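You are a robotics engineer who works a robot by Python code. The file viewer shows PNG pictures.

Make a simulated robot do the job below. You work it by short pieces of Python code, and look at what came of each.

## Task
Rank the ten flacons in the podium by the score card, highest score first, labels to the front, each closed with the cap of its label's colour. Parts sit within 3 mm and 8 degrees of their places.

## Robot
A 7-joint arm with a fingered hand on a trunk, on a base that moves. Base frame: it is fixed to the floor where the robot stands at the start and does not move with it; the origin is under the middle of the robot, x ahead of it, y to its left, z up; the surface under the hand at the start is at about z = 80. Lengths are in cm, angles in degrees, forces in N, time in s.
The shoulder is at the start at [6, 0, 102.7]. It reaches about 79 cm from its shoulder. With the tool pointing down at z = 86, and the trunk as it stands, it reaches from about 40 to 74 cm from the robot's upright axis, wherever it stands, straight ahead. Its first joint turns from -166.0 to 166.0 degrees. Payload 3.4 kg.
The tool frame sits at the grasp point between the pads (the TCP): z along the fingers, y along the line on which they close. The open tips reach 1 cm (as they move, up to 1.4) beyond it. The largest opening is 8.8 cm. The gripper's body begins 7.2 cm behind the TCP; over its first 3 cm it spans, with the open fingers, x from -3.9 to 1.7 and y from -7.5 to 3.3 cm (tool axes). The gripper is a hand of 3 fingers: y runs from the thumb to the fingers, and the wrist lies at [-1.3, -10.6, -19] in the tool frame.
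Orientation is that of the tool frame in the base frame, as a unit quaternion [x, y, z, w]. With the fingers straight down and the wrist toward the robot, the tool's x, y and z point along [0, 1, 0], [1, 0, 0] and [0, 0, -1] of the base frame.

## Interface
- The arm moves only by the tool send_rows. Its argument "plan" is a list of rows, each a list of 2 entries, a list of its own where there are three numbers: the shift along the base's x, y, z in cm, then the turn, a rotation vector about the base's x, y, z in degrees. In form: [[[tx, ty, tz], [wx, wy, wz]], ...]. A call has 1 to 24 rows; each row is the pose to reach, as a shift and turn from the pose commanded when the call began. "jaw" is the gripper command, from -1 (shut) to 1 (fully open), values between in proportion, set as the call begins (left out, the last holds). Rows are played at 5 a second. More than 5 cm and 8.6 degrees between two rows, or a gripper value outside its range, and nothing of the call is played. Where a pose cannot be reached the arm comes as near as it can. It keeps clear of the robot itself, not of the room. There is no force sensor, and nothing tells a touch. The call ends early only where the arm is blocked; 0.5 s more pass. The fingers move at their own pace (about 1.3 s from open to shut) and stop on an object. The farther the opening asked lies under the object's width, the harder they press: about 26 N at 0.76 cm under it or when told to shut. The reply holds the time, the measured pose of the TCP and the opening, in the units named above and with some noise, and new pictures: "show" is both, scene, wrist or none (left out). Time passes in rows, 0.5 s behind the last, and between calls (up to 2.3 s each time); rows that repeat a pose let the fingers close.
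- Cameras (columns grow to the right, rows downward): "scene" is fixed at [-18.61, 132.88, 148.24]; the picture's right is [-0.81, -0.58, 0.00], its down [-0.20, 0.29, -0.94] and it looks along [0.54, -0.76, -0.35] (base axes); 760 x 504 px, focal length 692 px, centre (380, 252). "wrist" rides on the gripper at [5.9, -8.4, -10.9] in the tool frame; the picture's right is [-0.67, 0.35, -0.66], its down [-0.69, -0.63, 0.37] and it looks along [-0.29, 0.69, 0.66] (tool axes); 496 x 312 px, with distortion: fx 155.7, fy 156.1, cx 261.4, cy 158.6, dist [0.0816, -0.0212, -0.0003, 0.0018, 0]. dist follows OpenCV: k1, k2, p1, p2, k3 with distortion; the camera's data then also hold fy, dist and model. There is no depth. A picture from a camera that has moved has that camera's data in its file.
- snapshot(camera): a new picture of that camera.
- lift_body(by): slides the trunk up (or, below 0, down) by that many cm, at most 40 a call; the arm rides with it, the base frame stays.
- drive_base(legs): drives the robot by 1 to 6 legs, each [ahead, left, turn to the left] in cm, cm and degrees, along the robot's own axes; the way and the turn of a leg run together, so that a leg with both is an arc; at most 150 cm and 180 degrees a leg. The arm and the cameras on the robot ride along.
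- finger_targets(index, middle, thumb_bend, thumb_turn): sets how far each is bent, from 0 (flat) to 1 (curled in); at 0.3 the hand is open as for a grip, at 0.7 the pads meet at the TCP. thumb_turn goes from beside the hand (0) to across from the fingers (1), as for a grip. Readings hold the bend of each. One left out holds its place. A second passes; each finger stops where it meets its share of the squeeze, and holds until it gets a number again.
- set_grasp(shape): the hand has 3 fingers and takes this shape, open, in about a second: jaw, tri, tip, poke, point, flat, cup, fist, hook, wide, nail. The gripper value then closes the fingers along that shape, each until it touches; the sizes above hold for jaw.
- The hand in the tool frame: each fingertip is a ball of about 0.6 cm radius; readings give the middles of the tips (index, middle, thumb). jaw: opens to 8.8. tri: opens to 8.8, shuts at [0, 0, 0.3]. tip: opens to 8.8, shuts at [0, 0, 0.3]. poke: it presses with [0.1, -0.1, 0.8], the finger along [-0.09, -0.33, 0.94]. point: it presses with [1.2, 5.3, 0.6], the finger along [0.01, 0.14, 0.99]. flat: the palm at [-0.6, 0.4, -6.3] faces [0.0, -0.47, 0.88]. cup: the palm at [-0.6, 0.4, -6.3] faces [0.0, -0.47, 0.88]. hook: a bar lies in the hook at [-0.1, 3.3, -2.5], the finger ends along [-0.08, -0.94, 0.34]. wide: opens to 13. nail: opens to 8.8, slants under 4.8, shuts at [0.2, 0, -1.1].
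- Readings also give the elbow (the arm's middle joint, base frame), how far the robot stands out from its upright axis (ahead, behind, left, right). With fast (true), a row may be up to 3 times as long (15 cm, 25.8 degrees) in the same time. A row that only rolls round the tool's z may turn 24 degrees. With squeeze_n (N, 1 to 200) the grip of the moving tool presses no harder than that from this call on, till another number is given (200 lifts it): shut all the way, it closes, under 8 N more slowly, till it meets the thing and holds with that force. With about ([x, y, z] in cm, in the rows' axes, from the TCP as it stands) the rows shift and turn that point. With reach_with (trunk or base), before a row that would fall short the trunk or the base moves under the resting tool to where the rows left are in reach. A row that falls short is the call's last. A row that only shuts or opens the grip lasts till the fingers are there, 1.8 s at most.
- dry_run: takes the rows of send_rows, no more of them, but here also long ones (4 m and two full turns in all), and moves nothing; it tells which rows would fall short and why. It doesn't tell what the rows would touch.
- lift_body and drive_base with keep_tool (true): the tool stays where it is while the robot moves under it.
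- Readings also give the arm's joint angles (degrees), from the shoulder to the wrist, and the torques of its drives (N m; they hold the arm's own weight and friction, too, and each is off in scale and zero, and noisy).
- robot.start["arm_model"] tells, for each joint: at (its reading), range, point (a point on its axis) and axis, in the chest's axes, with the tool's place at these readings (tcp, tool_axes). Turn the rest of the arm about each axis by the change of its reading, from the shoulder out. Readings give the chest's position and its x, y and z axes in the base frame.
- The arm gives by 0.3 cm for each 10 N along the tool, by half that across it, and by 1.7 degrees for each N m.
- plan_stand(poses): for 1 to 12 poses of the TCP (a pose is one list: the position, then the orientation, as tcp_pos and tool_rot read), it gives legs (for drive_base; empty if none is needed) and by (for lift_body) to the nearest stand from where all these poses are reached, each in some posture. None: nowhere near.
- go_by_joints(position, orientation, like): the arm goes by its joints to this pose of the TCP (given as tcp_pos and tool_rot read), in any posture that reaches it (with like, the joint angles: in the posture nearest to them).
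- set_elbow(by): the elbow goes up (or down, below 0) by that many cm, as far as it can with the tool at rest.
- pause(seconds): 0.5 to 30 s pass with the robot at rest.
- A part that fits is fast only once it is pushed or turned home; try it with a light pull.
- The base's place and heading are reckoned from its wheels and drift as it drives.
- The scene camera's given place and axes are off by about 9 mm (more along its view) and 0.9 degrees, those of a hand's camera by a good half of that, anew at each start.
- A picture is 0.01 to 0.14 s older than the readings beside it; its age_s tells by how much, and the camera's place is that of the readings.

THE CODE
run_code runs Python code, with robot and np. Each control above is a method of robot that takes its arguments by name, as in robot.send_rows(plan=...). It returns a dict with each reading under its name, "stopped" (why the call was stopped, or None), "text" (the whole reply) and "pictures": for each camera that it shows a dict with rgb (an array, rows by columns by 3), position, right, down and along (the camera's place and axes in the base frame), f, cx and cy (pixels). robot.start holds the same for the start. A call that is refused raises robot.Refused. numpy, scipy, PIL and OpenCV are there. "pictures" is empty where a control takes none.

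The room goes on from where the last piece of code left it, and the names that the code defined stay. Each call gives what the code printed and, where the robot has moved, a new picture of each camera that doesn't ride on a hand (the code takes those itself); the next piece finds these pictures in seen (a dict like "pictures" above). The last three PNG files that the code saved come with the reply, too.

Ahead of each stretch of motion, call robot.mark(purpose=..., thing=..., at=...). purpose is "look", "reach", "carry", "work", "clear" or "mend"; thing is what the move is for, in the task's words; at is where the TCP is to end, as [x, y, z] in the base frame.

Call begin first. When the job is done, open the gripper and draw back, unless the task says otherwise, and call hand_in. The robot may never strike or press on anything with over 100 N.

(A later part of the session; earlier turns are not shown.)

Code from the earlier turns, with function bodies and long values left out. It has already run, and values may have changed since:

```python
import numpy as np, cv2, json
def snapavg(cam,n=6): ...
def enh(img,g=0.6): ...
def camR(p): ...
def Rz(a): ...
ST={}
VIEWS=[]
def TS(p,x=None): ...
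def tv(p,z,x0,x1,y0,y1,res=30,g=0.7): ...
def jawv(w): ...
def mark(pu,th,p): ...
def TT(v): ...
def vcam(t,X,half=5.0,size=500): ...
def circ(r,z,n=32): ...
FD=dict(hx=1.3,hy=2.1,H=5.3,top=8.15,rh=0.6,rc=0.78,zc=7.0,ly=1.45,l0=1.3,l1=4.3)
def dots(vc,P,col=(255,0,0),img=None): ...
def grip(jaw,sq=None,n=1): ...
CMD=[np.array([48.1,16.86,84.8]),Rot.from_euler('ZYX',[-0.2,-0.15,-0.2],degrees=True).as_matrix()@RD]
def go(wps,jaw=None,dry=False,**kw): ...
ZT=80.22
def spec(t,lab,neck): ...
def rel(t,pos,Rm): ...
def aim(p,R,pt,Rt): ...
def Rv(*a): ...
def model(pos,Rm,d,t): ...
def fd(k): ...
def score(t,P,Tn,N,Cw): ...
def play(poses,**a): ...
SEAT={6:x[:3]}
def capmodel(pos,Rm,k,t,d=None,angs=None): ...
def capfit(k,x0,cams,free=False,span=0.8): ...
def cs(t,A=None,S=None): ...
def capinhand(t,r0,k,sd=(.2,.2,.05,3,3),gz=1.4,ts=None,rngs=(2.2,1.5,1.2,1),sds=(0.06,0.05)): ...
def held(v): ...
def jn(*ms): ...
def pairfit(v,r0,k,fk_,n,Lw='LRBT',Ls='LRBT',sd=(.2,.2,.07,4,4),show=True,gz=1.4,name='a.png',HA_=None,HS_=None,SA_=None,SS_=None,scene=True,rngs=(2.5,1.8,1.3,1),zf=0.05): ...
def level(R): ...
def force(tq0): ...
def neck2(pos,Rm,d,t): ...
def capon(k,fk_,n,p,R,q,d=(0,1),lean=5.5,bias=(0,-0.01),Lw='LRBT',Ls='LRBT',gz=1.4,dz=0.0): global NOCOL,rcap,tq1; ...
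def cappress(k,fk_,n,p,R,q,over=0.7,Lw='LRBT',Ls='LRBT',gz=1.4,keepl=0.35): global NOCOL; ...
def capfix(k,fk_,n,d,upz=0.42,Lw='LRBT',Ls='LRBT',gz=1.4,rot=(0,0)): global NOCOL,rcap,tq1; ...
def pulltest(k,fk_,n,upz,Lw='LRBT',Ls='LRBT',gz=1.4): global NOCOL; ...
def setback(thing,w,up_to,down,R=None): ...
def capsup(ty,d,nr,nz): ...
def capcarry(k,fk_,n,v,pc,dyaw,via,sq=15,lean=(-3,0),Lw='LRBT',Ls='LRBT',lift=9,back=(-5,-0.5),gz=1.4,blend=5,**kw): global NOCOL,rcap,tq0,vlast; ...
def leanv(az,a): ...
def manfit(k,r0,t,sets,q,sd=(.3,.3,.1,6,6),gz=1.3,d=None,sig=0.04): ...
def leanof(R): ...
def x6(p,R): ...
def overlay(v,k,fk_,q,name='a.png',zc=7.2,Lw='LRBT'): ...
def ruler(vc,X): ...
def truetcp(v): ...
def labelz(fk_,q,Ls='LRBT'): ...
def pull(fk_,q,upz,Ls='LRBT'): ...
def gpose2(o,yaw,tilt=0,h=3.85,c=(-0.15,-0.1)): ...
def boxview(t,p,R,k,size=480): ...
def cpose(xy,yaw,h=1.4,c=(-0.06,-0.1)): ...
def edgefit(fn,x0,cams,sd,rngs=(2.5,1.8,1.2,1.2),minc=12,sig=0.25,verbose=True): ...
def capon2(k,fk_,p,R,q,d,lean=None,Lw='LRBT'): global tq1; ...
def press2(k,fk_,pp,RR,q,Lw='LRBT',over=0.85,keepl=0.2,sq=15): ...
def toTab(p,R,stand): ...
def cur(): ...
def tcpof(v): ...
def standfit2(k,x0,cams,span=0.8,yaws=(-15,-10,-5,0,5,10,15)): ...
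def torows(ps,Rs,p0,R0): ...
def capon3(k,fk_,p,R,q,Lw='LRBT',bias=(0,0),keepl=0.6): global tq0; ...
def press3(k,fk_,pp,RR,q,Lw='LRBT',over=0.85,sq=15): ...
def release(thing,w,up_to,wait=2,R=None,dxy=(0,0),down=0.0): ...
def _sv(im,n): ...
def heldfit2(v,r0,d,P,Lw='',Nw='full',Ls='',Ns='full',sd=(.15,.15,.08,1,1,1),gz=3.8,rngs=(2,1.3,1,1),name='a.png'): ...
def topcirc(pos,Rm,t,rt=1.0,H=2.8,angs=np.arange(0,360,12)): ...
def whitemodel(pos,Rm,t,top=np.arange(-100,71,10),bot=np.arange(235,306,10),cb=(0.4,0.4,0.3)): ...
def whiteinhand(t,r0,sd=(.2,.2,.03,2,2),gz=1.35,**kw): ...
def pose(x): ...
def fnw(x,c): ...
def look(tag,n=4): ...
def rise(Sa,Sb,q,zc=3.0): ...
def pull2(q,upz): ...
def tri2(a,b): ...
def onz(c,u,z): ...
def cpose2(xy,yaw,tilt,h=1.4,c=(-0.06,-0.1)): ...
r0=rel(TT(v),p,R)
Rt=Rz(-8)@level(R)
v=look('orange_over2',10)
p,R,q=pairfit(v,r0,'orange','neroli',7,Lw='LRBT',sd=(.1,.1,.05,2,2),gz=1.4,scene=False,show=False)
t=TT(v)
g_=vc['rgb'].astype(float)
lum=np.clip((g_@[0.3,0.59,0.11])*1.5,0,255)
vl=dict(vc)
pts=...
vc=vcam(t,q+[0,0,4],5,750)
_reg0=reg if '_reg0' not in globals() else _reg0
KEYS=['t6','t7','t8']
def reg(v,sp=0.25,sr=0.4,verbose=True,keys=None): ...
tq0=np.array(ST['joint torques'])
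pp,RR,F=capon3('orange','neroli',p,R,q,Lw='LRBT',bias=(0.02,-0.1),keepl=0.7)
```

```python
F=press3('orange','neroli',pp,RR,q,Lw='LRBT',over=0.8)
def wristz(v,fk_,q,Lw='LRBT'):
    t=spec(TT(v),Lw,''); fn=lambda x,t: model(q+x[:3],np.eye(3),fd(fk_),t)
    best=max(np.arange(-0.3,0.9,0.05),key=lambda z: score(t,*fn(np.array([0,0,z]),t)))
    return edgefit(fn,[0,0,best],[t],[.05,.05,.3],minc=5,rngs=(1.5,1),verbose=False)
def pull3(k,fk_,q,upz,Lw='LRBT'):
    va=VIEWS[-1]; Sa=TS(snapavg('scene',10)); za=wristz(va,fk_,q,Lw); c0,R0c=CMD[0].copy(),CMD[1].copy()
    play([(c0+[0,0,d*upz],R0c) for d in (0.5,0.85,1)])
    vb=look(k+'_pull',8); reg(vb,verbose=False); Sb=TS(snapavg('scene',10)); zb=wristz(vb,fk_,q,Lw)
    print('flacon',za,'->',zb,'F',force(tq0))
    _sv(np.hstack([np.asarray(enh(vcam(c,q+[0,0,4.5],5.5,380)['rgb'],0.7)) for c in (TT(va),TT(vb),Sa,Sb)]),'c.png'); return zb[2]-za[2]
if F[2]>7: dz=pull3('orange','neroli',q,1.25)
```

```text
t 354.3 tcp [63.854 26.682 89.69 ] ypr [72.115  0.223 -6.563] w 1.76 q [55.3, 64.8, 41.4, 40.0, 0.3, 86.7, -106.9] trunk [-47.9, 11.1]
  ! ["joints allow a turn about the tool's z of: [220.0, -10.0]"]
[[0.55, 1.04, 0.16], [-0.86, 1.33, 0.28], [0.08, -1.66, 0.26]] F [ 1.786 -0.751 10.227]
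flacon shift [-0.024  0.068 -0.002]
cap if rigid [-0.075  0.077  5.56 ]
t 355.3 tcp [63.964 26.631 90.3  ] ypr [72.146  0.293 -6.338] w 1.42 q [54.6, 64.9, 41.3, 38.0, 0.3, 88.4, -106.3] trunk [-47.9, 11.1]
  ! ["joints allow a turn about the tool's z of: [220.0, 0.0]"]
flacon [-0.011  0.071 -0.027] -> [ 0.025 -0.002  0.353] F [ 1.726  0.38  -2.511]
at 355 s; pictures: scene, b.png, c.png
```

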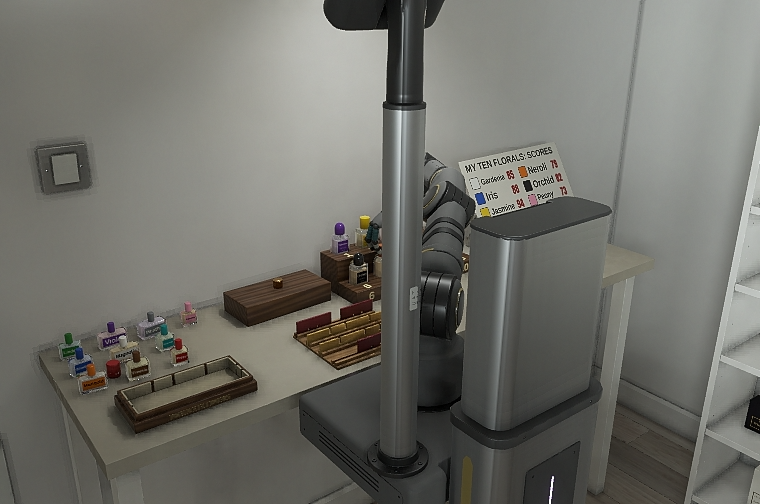

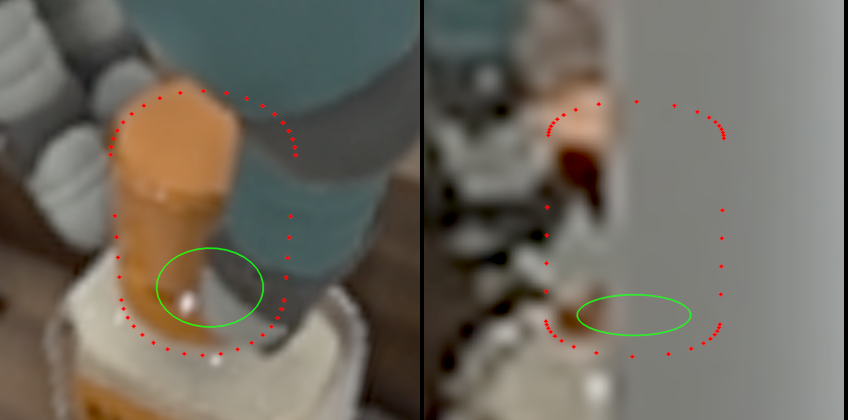

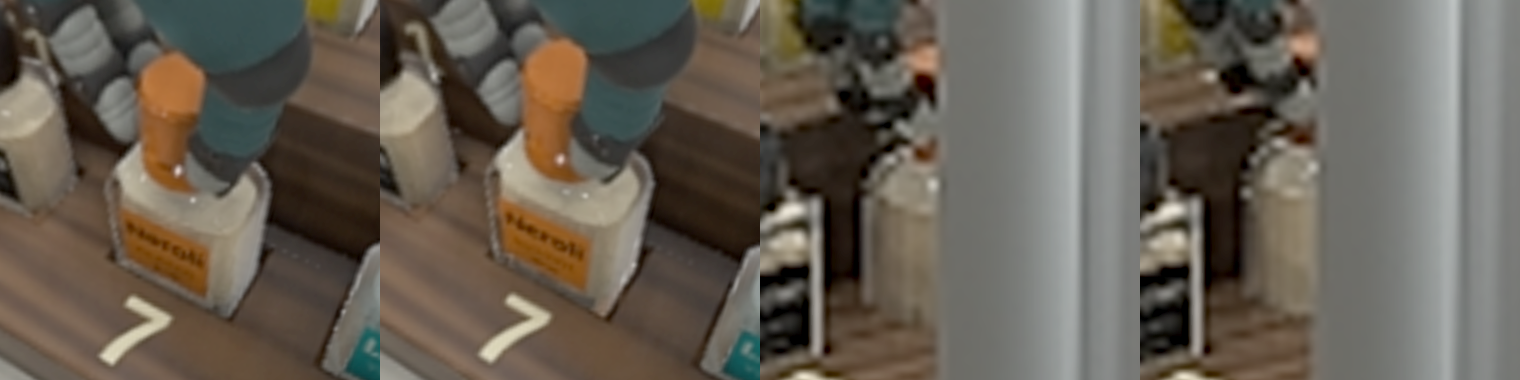

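```python
play([(CMD[0]-[0,0,0.45],CMD[1])])
release('orange cap',4.2,93.3)
vd=look('orange_done',8)
xyr=np.array([61.5,92.3]); G=cpose2(xyr,92,-4,c=(0.0,-0.1)); H=(G[0]+[-0.05,0,6.0],G[1])
wps=[(np.array([58.5,32,95.5]),None),(np.array([58,65,95.5]),G[1]),(H[0]+[0,-2.5,3.5],None),H]
go(wps+[G],dry=True,blend=6)
mark('reach','red cap',G[0])
go(wps,blend=6); print(ST['elbow'])
v=look('red_hover',8); t=TT(v)
x=capfit('red',xyr,[held(v)],span=0.7); print('off',CMD[0]-tcpof(v)[0])
vc=vcam(t,np.r_[x,81.6],7,700); _sv(dots(vc,capmodel(np.r_[x,ZT],np.eye(3),'red',t)[0]),'a.png')
_sv(tv(t,ZT+3.2,55,70,84,102,res=50),'b.png')
_sv(tv(TT(VIEWS[[w_['tag'] for w_ in VIEWS].index('orange_hover')]),ZT+3.2,55,70,84,102,res=50),'c.png')
```

```text
t 356.0 tcp [64.104 26.685 89.86 ] ypr [72.146  0.293 -6.338] w 1.43 q [54.6, 65.1, 41.2, 38.4, 0.2, 87.8, -106.5] trunk [-47.9, 11.1]
  ! ["joints allow a turn about the tool's z of: [220.0, 0.0]"]
t 358.8 tcp [64.15  26.636 93.28 ] ypr [72.146  0.293 -6.338] w 3.95 q [52.4, 64.6, 41.2, 31.9, 0.5, 93.4, -104.4] trunk [-47.9, 11.1]
  ! ["joints allow a turn about the tool's z of: [220.0, 0.0]"]
20 rows; every row is in reach
t 363.5 tcp [61.381 92.609 87.85 ] ypr [92.051 -0.061  3.938] w 3.95 q [-15.0, 64.3, 41.8, 45.5, -3.6, 60.0, -58.4] trunk [-47.9, 11.1]
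  ! ["joints allow a turn about the tool's z of: [120.0, -10.0]"]
[57.31, 47.0, 109.58]
coarse [61.5 92.3] 31.9
fit [61.394 92.209] sd [0.02  0.016] n [29] med 0.21
off [ 0.22  -0.106 -0.084]
at 364 s; pictures: scene, a.png, b.png, c.png
```

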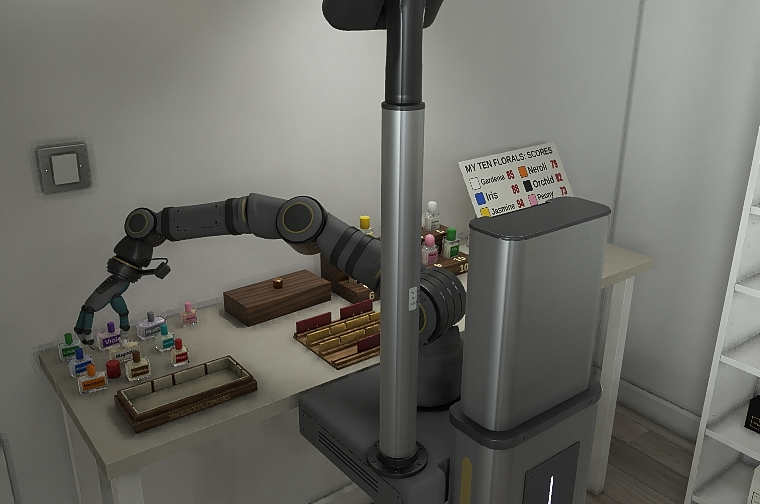

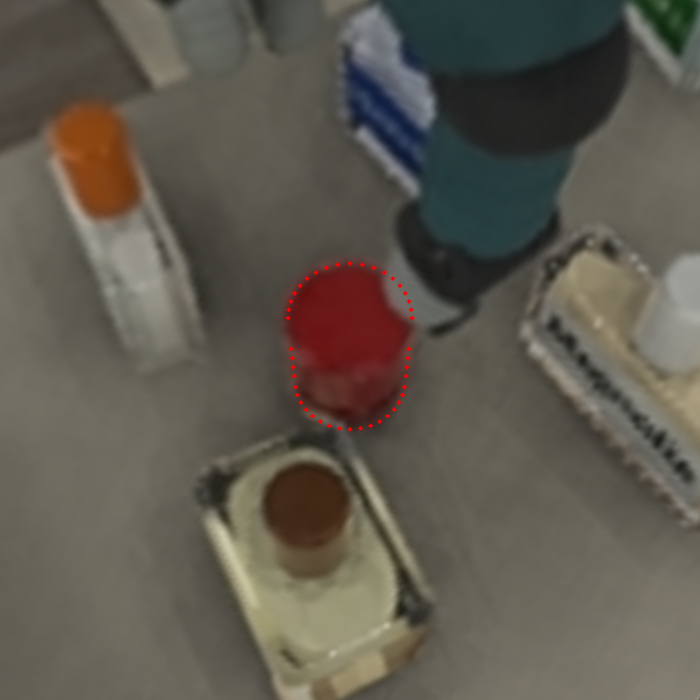

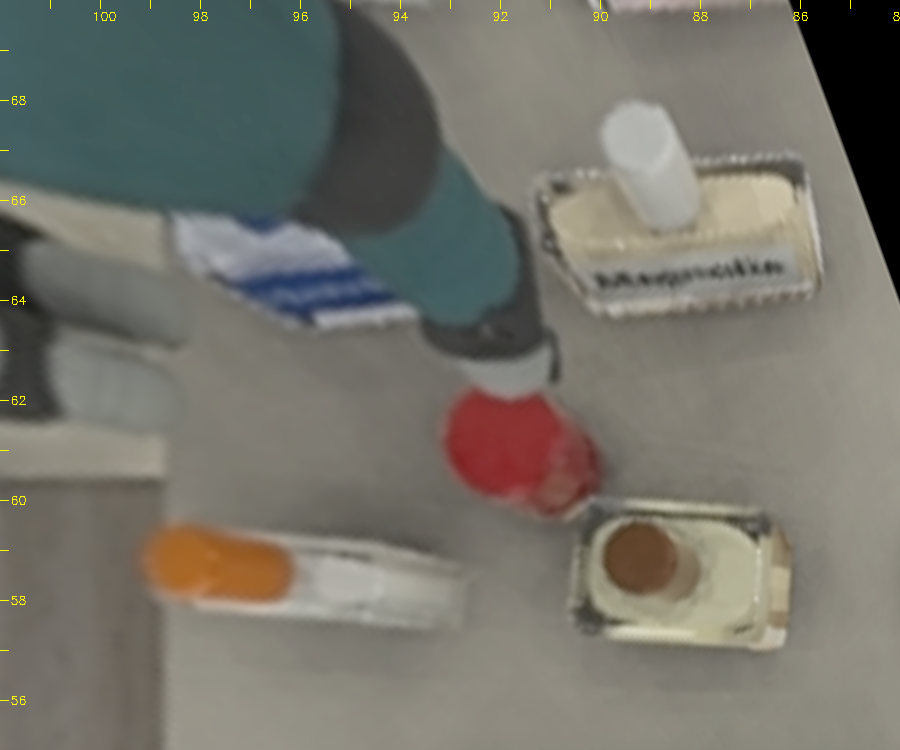

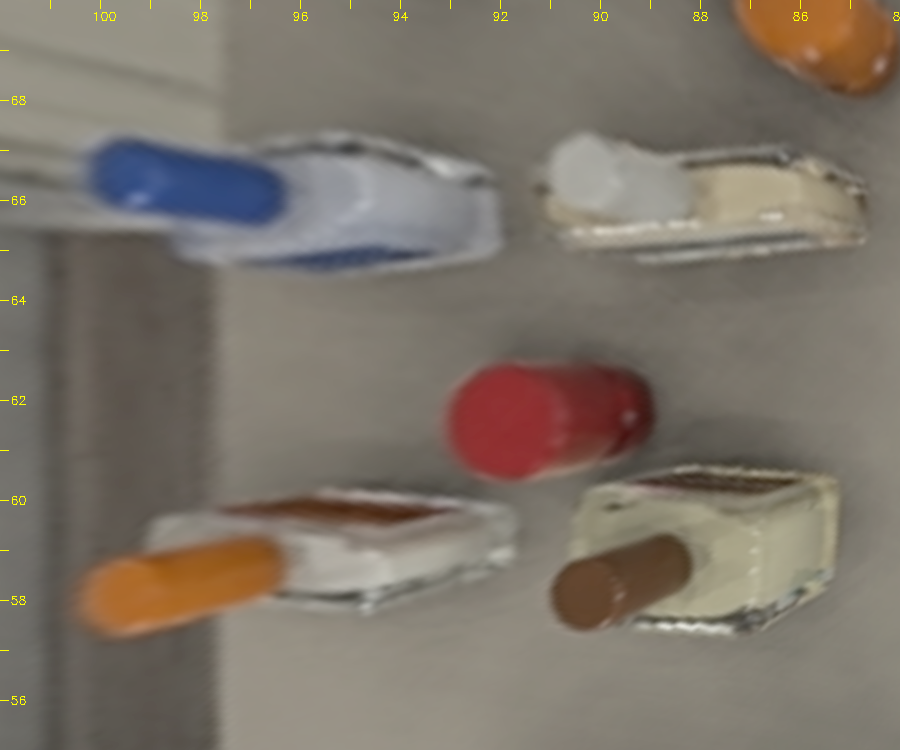

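```python
off=CMD[0]-tcpof(v)[0]; G=cpose2(x,92,-4,c=(-0.02,-0.1)); G=(G[0]+off+[0,0,0.05],G[1])
go([(G[0]+[0,0,3.8],G[1]),G],vend=0.2,vmax=3); print(ST['elbow'])
v=look('red_pre',8); x=capfit('red',x,[cs(TT(v),np.arange(20,300,8),((-1,(0.3,0.6,0.9,1.2,1.5)),(1,(1.2,1.5,1.8))))],span=0.4); pc=np.r_[x,ZT]
print('rel tool',tcpof(v)[1].T@(pc+[0,0,1.4]-tcpof(v)[0]))
vc=vcam(TT(v),pc+[0,0,1.4],4,700); _sv(enh(dots(vc,capmodel(pc,np.eye(3),'red',TT(v))[0]),0.7),'a.png')
```

```text
t 365.0 tcp [61.504 92.103 81.78 ] ypr [92.051 -0.061  3.938] w 3.95 q [-14.0, 69.6, 41.1, 48.2, -3.8, 53.7, -62.2] trunk [-47.9, 11.1]
  ! ["joints allow a turn about the tool's z of: [120.0, -10.0]"]
[58.4, 46.5, 107.12]
coarse [61.394 92.409] 22.0
fit [61.366 92.364] sd [0.015 0.016] n [32] med 0.23
rel tool [0.045 0.06  0.189]
at 365 s; pictures: scene, a.png
```

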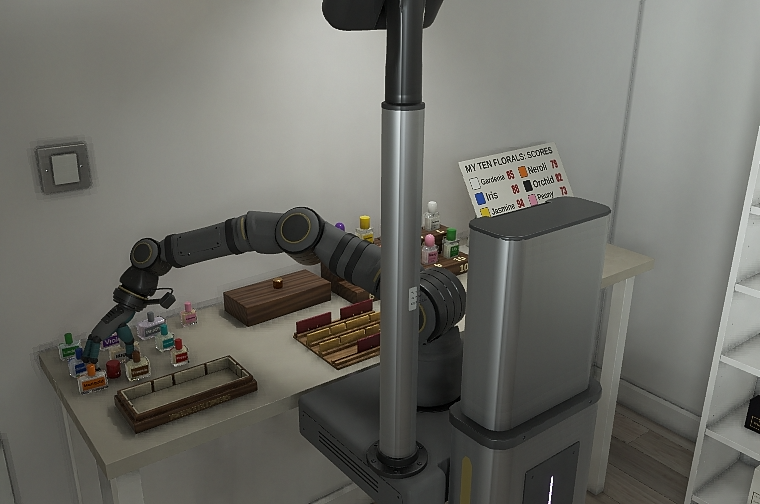

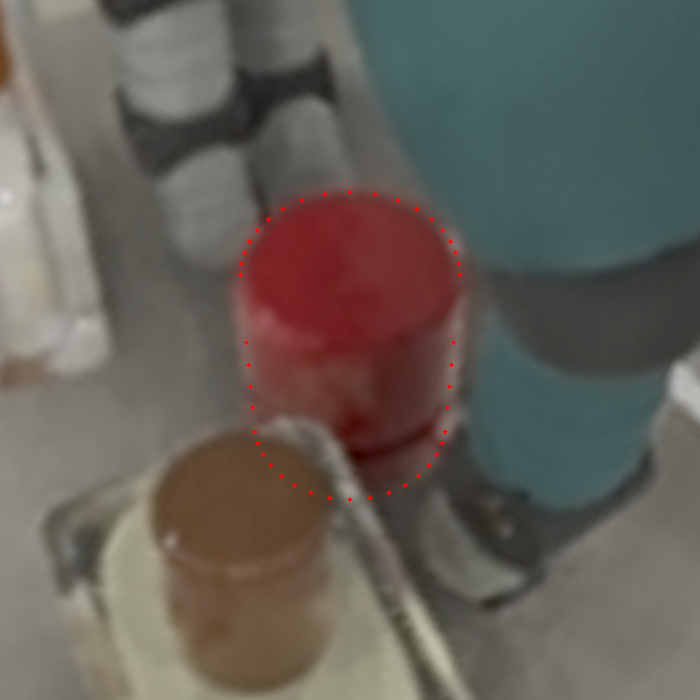

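```python
KEYS=['t2','t3','t4','t5','f2','f3','f4']
r0=rel(TT(v),pc,np.eye(3)); pcmd=pc+CMD[0]-tcpof(v)[0]
grip(-1,9)
vg=look('red_grip',8); pg,Rg=capinhand(cs(TT(vg),np.arange(70,190,8),((-1,(1.2,1.5,1.8)),)),r0,'red',sd=(.2,.2,.03,.3,.3),gz=1.4); print('at grip',pg-pc)
vc=vcam(TT(vg),pc+[0,0,1.4],3,500); _sv(enh(dots(vc,capmodel(pg,Rg,'red',TT(vg))[0]),0.7),'b.png')
r0=rel(TT(vg),pg,Rg); pcmd=pcmd+pg-pc
h=aim(pcmd,Rg,SEAT[3]+[0,0,FD['top']+0.55],Rz(-127)); R0g=CMD[1].copy()
wps=[(CMD[0]+[0,0,9],None),(np.array([59,70,96.5]),Rz(-45)@R0g),(np.array([60,38,99.5]),Rz(-108)@R0g),(h[0]+[-4.5,1.2,1.5],h[1]),(h[0]+[0,0,1.1],None),h]
go(wps,dry=True,blend=5,wmax=8.3)
```

```text
t 366.4 tcp [61.495 92.1   81.78 ] ypr [92.051 -0.061  3.938] w 1.88 q [-13.9, 69.5, 41.1, 48.2, -3.8, 53.7, -62.2] trunk [-47.9, 11.1]
  ! ["joints allow a turn about the tool's z of: [120.0, -10.0]"]
  tips [[0.51, 1.56, 0.25], [-0.85, 1.48, 0.38], [0.03, -1.55, 0.19]] bend [0.61, 0.61, 0.62, 1.0]
fit [ 0.047  0.046  0.003 -0.017 -0.05   0.     0.   ] sd [0.021 0.034 0.03  0.299 0.297 0.06  0.05 ] n [18] med 0.13
at grip [0.047 0.045 0.012]
23 rows; every row is in reach
at 366 s; pictures: scene, b.png
```

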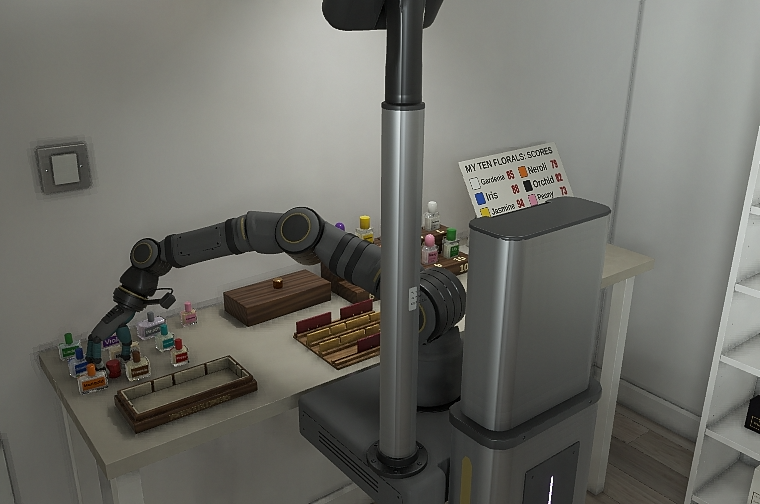

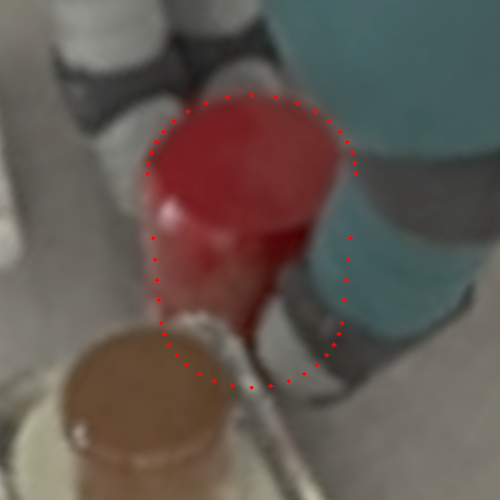

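```python
wps[0]=(CMD[0]+[0,0,10],None)
mark('carry','red cap',h[0]-[0,0,2.6]); go(wps,blend=5,wmax=8.3); print(ST['elbow'],ST['fingertips'])
v=look('red_over',10); reg(v); NOCOL=0
p,R,q=pairfit(v,r0,'red','rose',3,Lw='LRBT',sd=(.12,.12,.05,2,2),gz=1.4,scene=False,show=False)
t=TT(v); vc=vcam(t,q+[0,0,8.0],3.0,750); g_=vc['rgb'].astype(float)
lum=np.clip((g_@[0.3,0.59,0.11])*1.5,0,255); vl=dict(vc); vl['rgb']=np.repeat(lum[...,None],3,2).astype(vc['rgb'].dtype)
pts=np.vstack([capmodel(p,R,'red',t)[0],topcirc(p,R,t,1.12,2.8)[0],neck2(q,np.eye(3),fd('rose'),t)[0],circ(0.76,6.45)[::3]+q])
_sv(np.hstack([dots(vl,pts),np.asarray(enh(dots(vc,pts),0.7))]),'a.png'); print(camR(vc)[:,0])
vc=vcam(t,q+[0,0,4],6,750); _sv(np.asarray(enh(dots(vc,model(q,np.eye(3),fd('rose'),spec(t,'LRBT',''))[0]),0.7)),'b.png')
```

```text
t 372.3 tcp [71.891 19.309 97.75 ] ypr [-35.051  -0.254   3.913] w 1.83 q [41.6, 49.7, 16.9, 44.5, -13.5, 49.7, 7.5] trunk [-47.9, 11.1]
  ! ["joints allow a turn about the tool's z of: [30.0, -30.0]"]
[45.06, 27.48, 115.0] [[0.34, 1.46, 0.35], [-0.89, 1.4, 0.32], [0.11, -1.65, 0.36]]
red_over jit [-0.072  0.255 -0.075 -0.023  0.066  0.108] sd [0.127 0.098 0.093 0.298 0.359 0.087] ['t2', 't3', 't4'] rms 1.16
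fit [-0.034  0.01   0.012  0.502 -0.309  0.     0.     0.003 -0.057 -0.002  0.687] sd [0.026 0.037 0.043 1.301 1.035 0.1   0.1   0.014 0.035 0.048 0.587] n [72] med 0.15
cap-neck [-0.12   0.365  8.459] lean [ 0.347 -0.164] flacon-pocket [ 0.009 -0.043 -1.352]
[-0.909 -0.416  0.   ]
at 372 s; pictures: scene, a.png, b.png
```

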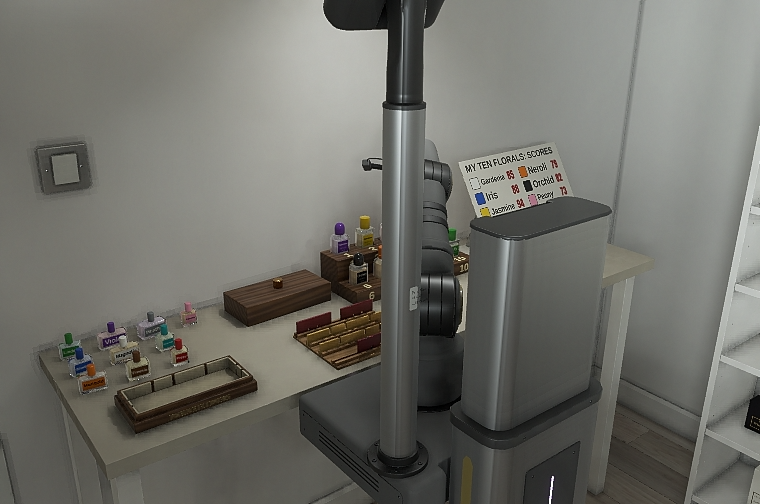

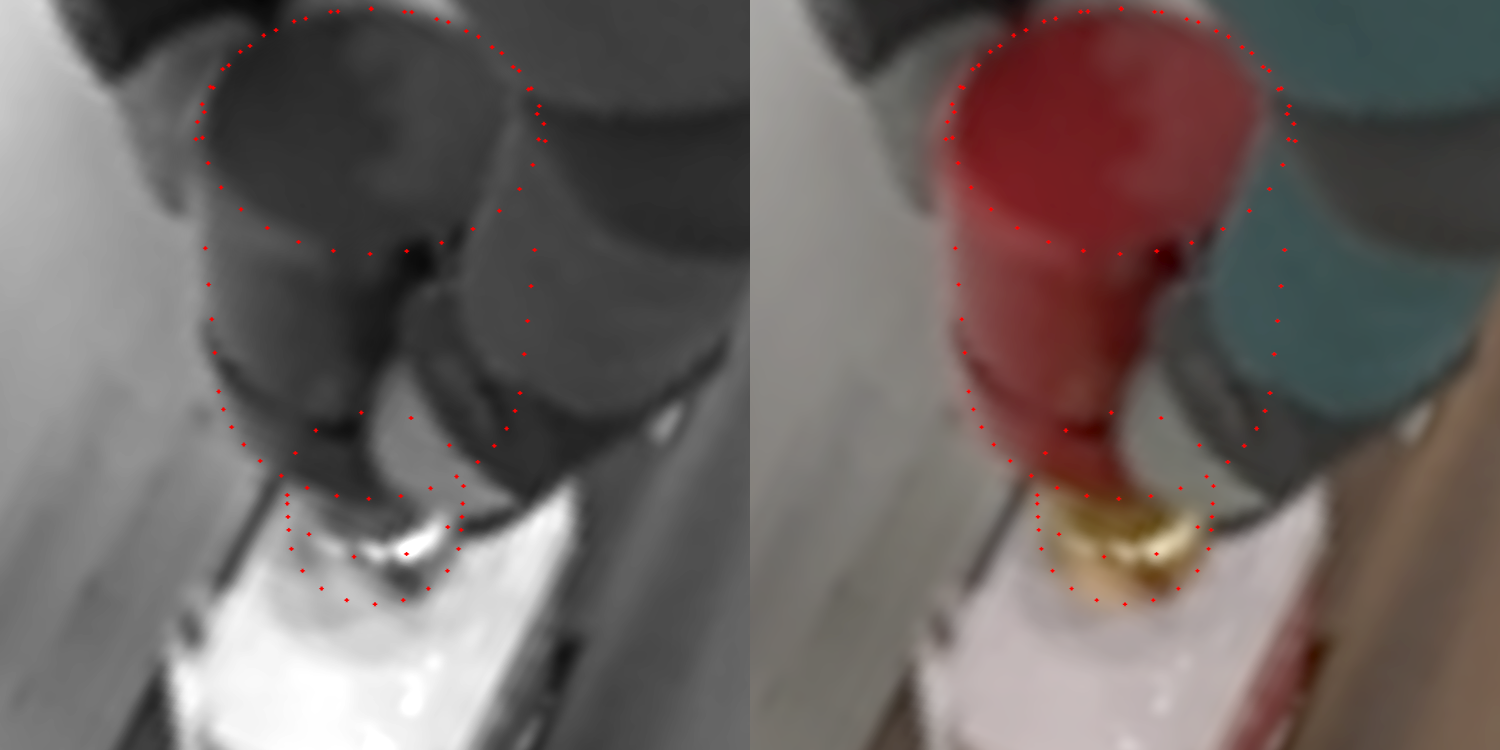

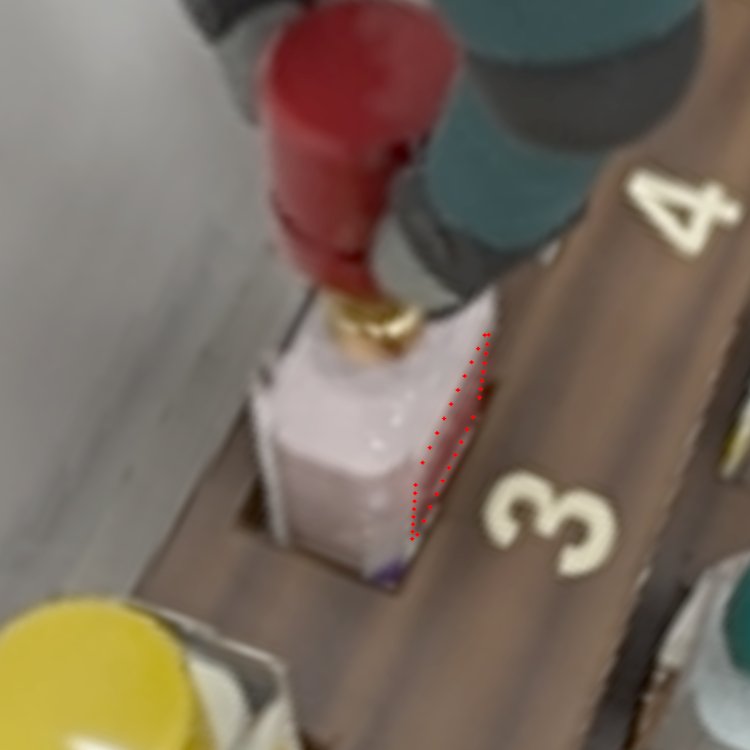

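```python
rcap=rel(TT(v),p,R); tq0=np.array(ST['joint torques'])
pp,RR,F=capon3('red','rose',p,R,q,Lw='',bias=(-0.01,0.0),keepl=0.6)
```

```text
t 373.6 tcp [72.039 18.894 95.72 ] ypr [-35.203  -0.466   3.836] w 1.69 q [41.9, 50.9, 16.6, 46.4, -13.5, 46.5, 7.4] trunk [-47.9, 11.1]
  ! ["joints allow a turn about the tool's z of: [40.0, -30.0]"]
landed F [ 1.26  -1.636  4.808]
t 374.8 tcp [71.956 18.89  95.23 ] ypr [-35.151   0.003   3.88 ] w 1.86 q [42.0, 51.0, 16.5, 47.3, -13.4, 45.8, 7.4] trunk [-47.9, 11.1]
  ! ["joints allow a turn about the tool's z of: [40.0, -30.0]"]
[[0.52, 1.59, 0.27], [-0.84, 1.51, 0.35], [-0.01, -1.67, 0.36]] F [-0.515  0.143  0.498]
cap if rigid [ 0.008 -0.033  5.765]
at 375 s; pictures: scene, a.png
```

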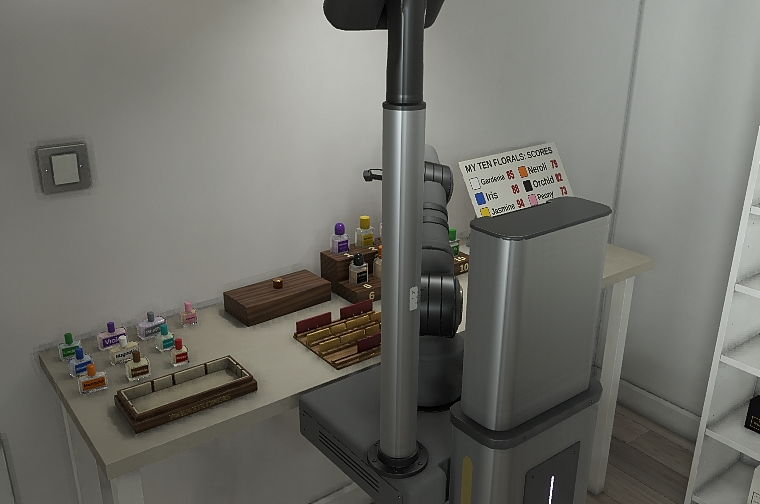

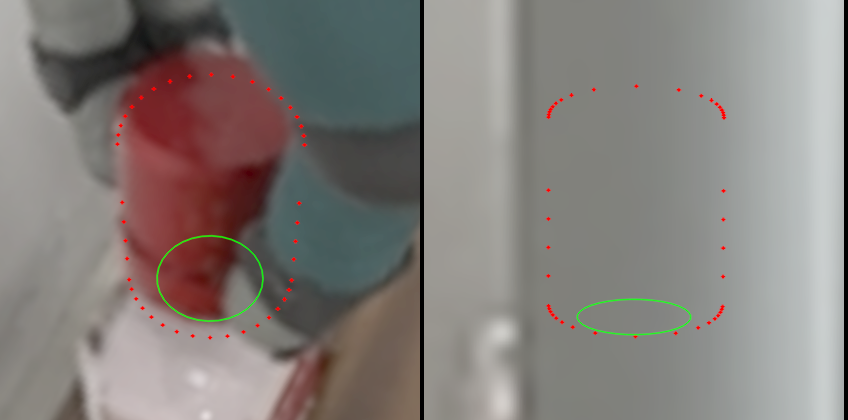

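```python
v=look('red_on2',12); reg(v); t=TT(v)
xq=edgefit(lambda x,t: model(q+x[:3],np.eye(3),fd('rose'),t),np.zeros(3),[spec(t,'LRBT','')],[.1,.1,.03],minc=5); print('flacon shift',xq)
tt=cs(t,np.arange(46,280,8),((-1,(0.3,0.6,0.9,1.2,1.5,1.8)),))
for z in (6.2,6.45):
    f=lambda x,t: capmodel(q+[x[0],x[1],z],Rv(x[2],x[3],0),'red',t)
    x=edgefit(f,np.zeros(4),[tt],[.3,.3,4,4],minc=5,rngs=(3,2,1.5,1)); print(z,x)
vc=vcam(t,q+[0,0,7.0],3.0,750)
pts=np.vstack([capmodel(q+[x[0],x[1],z],Rv(x[2],x[3],0),'red',t)[0],topcirc(q+[x[0],x[1],z],Rv(x[2],x[3],0),t,1.12,2.8)[0],circ(0.76,5.7)[::3]+q])
_sv(np.hstack([np.asarray(enh(vc['rgb'],0.7)),np.asarray(enh(dots(vc,pts),0.7))]),'a.png')
```

```text
red_on2 jit [-0.063  0.419 -0.17  -0.243  0.05   0.219] sd [0.112 0.053 0.067 0.194 0.366 0.137] ['t2', 't3', 't4', 't5'] rms 2.41
fit [ 0.022 -0.084  0.002] sd [0.014 0.051 0.03 ] n [24] med 0.22
flacon shift [ 0.022 -0.084  0.002]
fit [ 0.009  0.042  0.388 -0.588] sd [0.03  0.033 1.899 1.036] n [32] med 0.14
6.2 [ 0.009  0.042  0.388 -0.588]
fit [-0.037  0.173 -1.303 -3.739] sd [0.03  0.029 1.585 0.946] n [32] med 0.16
6.45 [-0.037  0.173 -1.303 -3.739]
at 375 s; pictures: a.png
```

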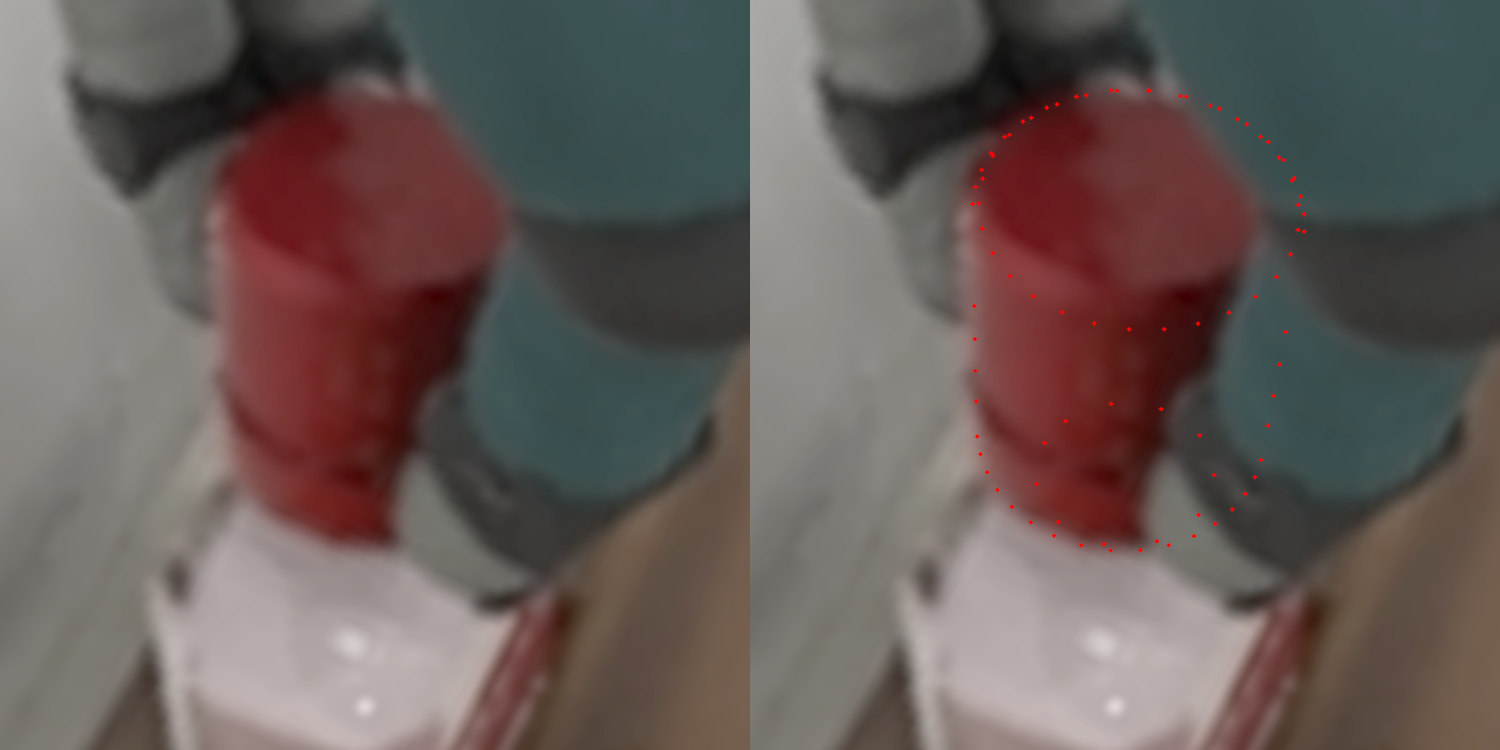

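```python
def redm(pos,Rm,t):
    m=capmodel(pos,Rm,'red',tt)
    P_,Tn,N=topcirc(pos,Rm,t,1.09,2.8,angs=np.arange(-70,-14,8)); a=(P_,Tn,N,np.tile((0.4,0.4,0.3),(len(P_),1)))
    P_,Tn,N=topcirc(pos,Rm,t,1.09,2.8,angs=np.arange(2,42,8)); b=(P_,Tn,N,np.tile((-0.4,-0.4,-0.3),(len(P_),1)))
    return jn(m,a,b)
aw=np.array([0.416,-0.909,0])
f=lambda x,t: redm(q+x[:3],Rv(x[3],x[4],0),t)
x=edgefit(f,[0,0,6.25,7,3],[tt],[.2,.2,.15,6,6],minc=3,rngs=(2.5,2,1.5,1)); print(x)
pts=np.vstack([capmodel(q+x[:3],Rv(x[3],x[4],0),'red',t)[0],topcirc(q+x[:3],Rv(x[3],x[4],0),t,1.09,2.8)[0]])
_sv(np.asarray(enh(dots(vc,pts),0.7)),'a.png')
print(tcpof(v)[0],truetcp(v)-q,CMD[0]-q)
```

```text
fit [0.001 0.082 6.146 5.776 0.415] sd [0.04  0.05  0.074 0.493 0.55 ] n [44] med 0.14
[0.001 0.082 6.146 5.776 0.415]
[72.012 18.83  95.282] [-0.043  0.062  7.299] [ 0.017 -0.253  7.361]
at 375 s; pictures: a.png
```

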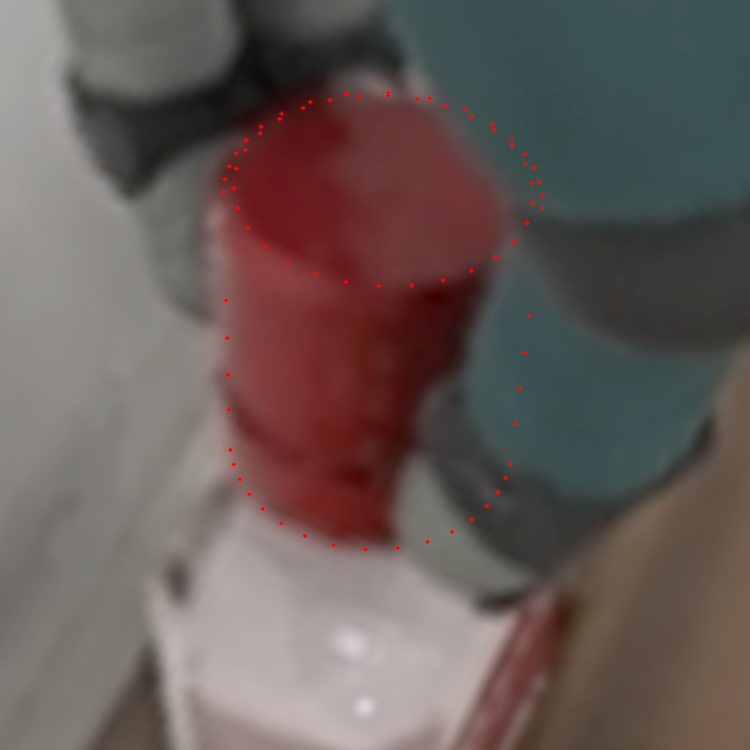

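```python
c0,R0c=CMD[0].copy(),CMD[1].copy()
mark('mend','red cap',c0+[0,0.15,0])
play([(c0+[0,0.1,0.05],Rv(-1,0,0)@R0c),(c0+[0,0.2,0.05],Rv(-2,0,0)@R0c),(c0+[0,0.18,0],Rv(-2,0,0)@R0c)])
v=look('red_nudge',12); reg(v); t=TT(v); print('F',force(tq0),ST['fingertips'])
tt=cs(t,np.arange(46,280,8),((-1,(0.3,0.6,0.9,1.2,1.5,1.8)),))
best=max([[0,0,z,l,0] for z in np.arange(5.6,6.5,0.1) for l in (-4,-2,0,2,4,6)],key=lambda x: score(tt,*capmodel(q+x[:3],Rv(x[3],x[4],0),'red',tt)))
x=edgefit(f,best,[tt],[.1,.1,.15,4,4],minc=3,rngs=(2,1.5,1)); print(best,x)
vc=vcam(t,q+[0,0,7.0],3.0,750)
pts=np.vstack([capmodel(q+x[:3],Rv(x[3],x[4],0),'red',t)[0],topcirc(q+x[:3],Rv(x[3],x[4],0),t,1.09,2.8)[0]])
_sv(np.hstack([np.asarray(enh(vc['rgb'],0.7)),np.asarray(enh(dots(vc,pts),0.7))]),'a.png')
```

```text
t 375.8 tcp [71.998 19.06  95.26 ] ypr [-35.212  -1.25    2.237] w 1.87 q [41.2, 49.4, 15.3, 50.0, -14.7, 43.6, 8.6] trunk [-47.9, 11.1]
  ! ["joints allow a turn about the tool's z of: [40.0, -30.0]"]
red_nudge jit [-0.131  0.391 -0.154 -0.14   0.098  0.359] sd [0.116 0.082 0.093 0.302 0.385 0.064] ['t2', 't3', 't4'] rms 0.42
F [ 0.73  -0.438 -0.435] [[0.52, 1.59, 0.27], [-0.84, 1.51, 0.35], [0.1, -1.58, 0.27]]
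fit [ 0.034  0.08   6.226 -2.234 -0.565] sd [0.037 0.048 0.066 0.816 0.844] n [37] med 0.19
[0, 0, np.float64(6.1999999999999975), -4, 0] [ 0.034  0.08   6.226 -2.234 -0.565]
at 376 s; pictures: scene, a.png
```

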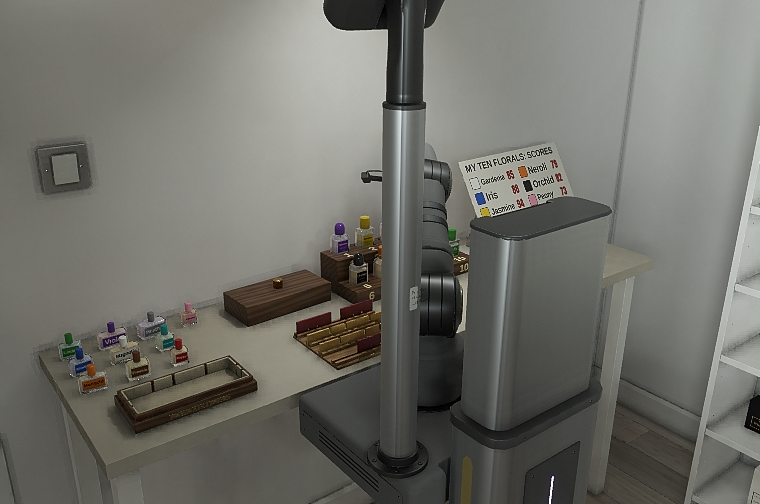

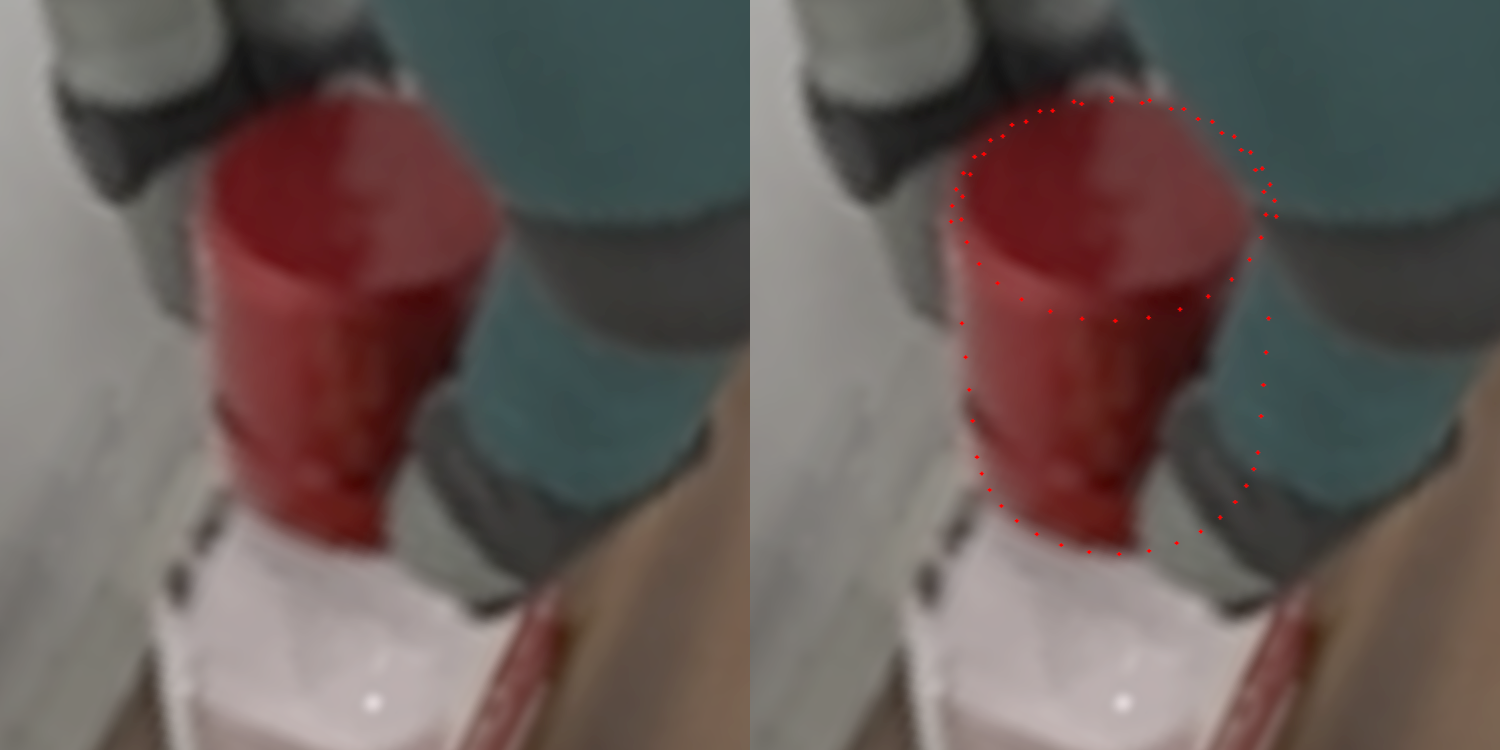

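```python
play([(c0+[0,0.08,0.05],R0c)]*2,jaw=jawv(3.4))
v=look('red_free',12); reg(v); t=TT(v); print('F',force(tq0),ST['fingertips'])
tt=cs(t,np.arange(30,290,8),((-1,(0.3,0.6,0.9,1.2,1.5,1.8)),))
best=max([[0,0,z,l,0] for z in np.arange(5.6,6.5,0.1) for l in (-2,0,2,4,6)],key=lambda x: score(tt,*capmodel(q+x[:3],Rv(x[3],x[4],0),'red',tt)))
x=edgefit(f,best,[tt],[.06,.06,.2,3,3],minc=3,rngs=(2,1.5,1)); print(best,x)
vc=vcam(t,q+[0,0,7.0],3.0,750)
pts=np.vstack([capmodel(q+x[:3],Rv(x[3],x[4],0),'red',t)[0],topcirc(q+x[:3],Rv(x[3],x[4],0),t,1.09,2.8)[0]])
_sv(np.hstack([np.asarray(enh(vc['rgb'],0.7)),np.asarray(enh(dots(vc,pts),0.7))]),'a.png')
```

```text
t 376.8 tcp [72.025 18.869 95.21 ] ypr [-35.159  -0.251   3.914] w 2.97 q [41.9, 50.9, 16.4, 47.3, -13.4, 45.8, 7.5] trunk [-47.9, 11.1]
  ! ["joints allow a turn about the tool's z of: [40.0, -30.0]"]
red_free jit [-0.209  0.149 -0.024  0.102  0.134  0.198] sd [0.125 0.111 0.077 0.376 0.408 0.111] ['t2', 't3'] rms 0.07
F [-0.667 -0.012  0.104] [[0.55, 2.19, 0.27], [-0.94, 2.26, 0.31], [0.07, -2.41, 0.3]]
fit [ 0.053  0.004  5.627  0.846 -0.499] sd [0.029 0.032 0.047 0.444 0.578] n [48] med 0.1
[0, 0, np.float64(5.699999999999999), -2, 0] [ 0.053  0.004  5.627  0.846 -0.499]
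at 377 s; pictures: scene, a.png
```

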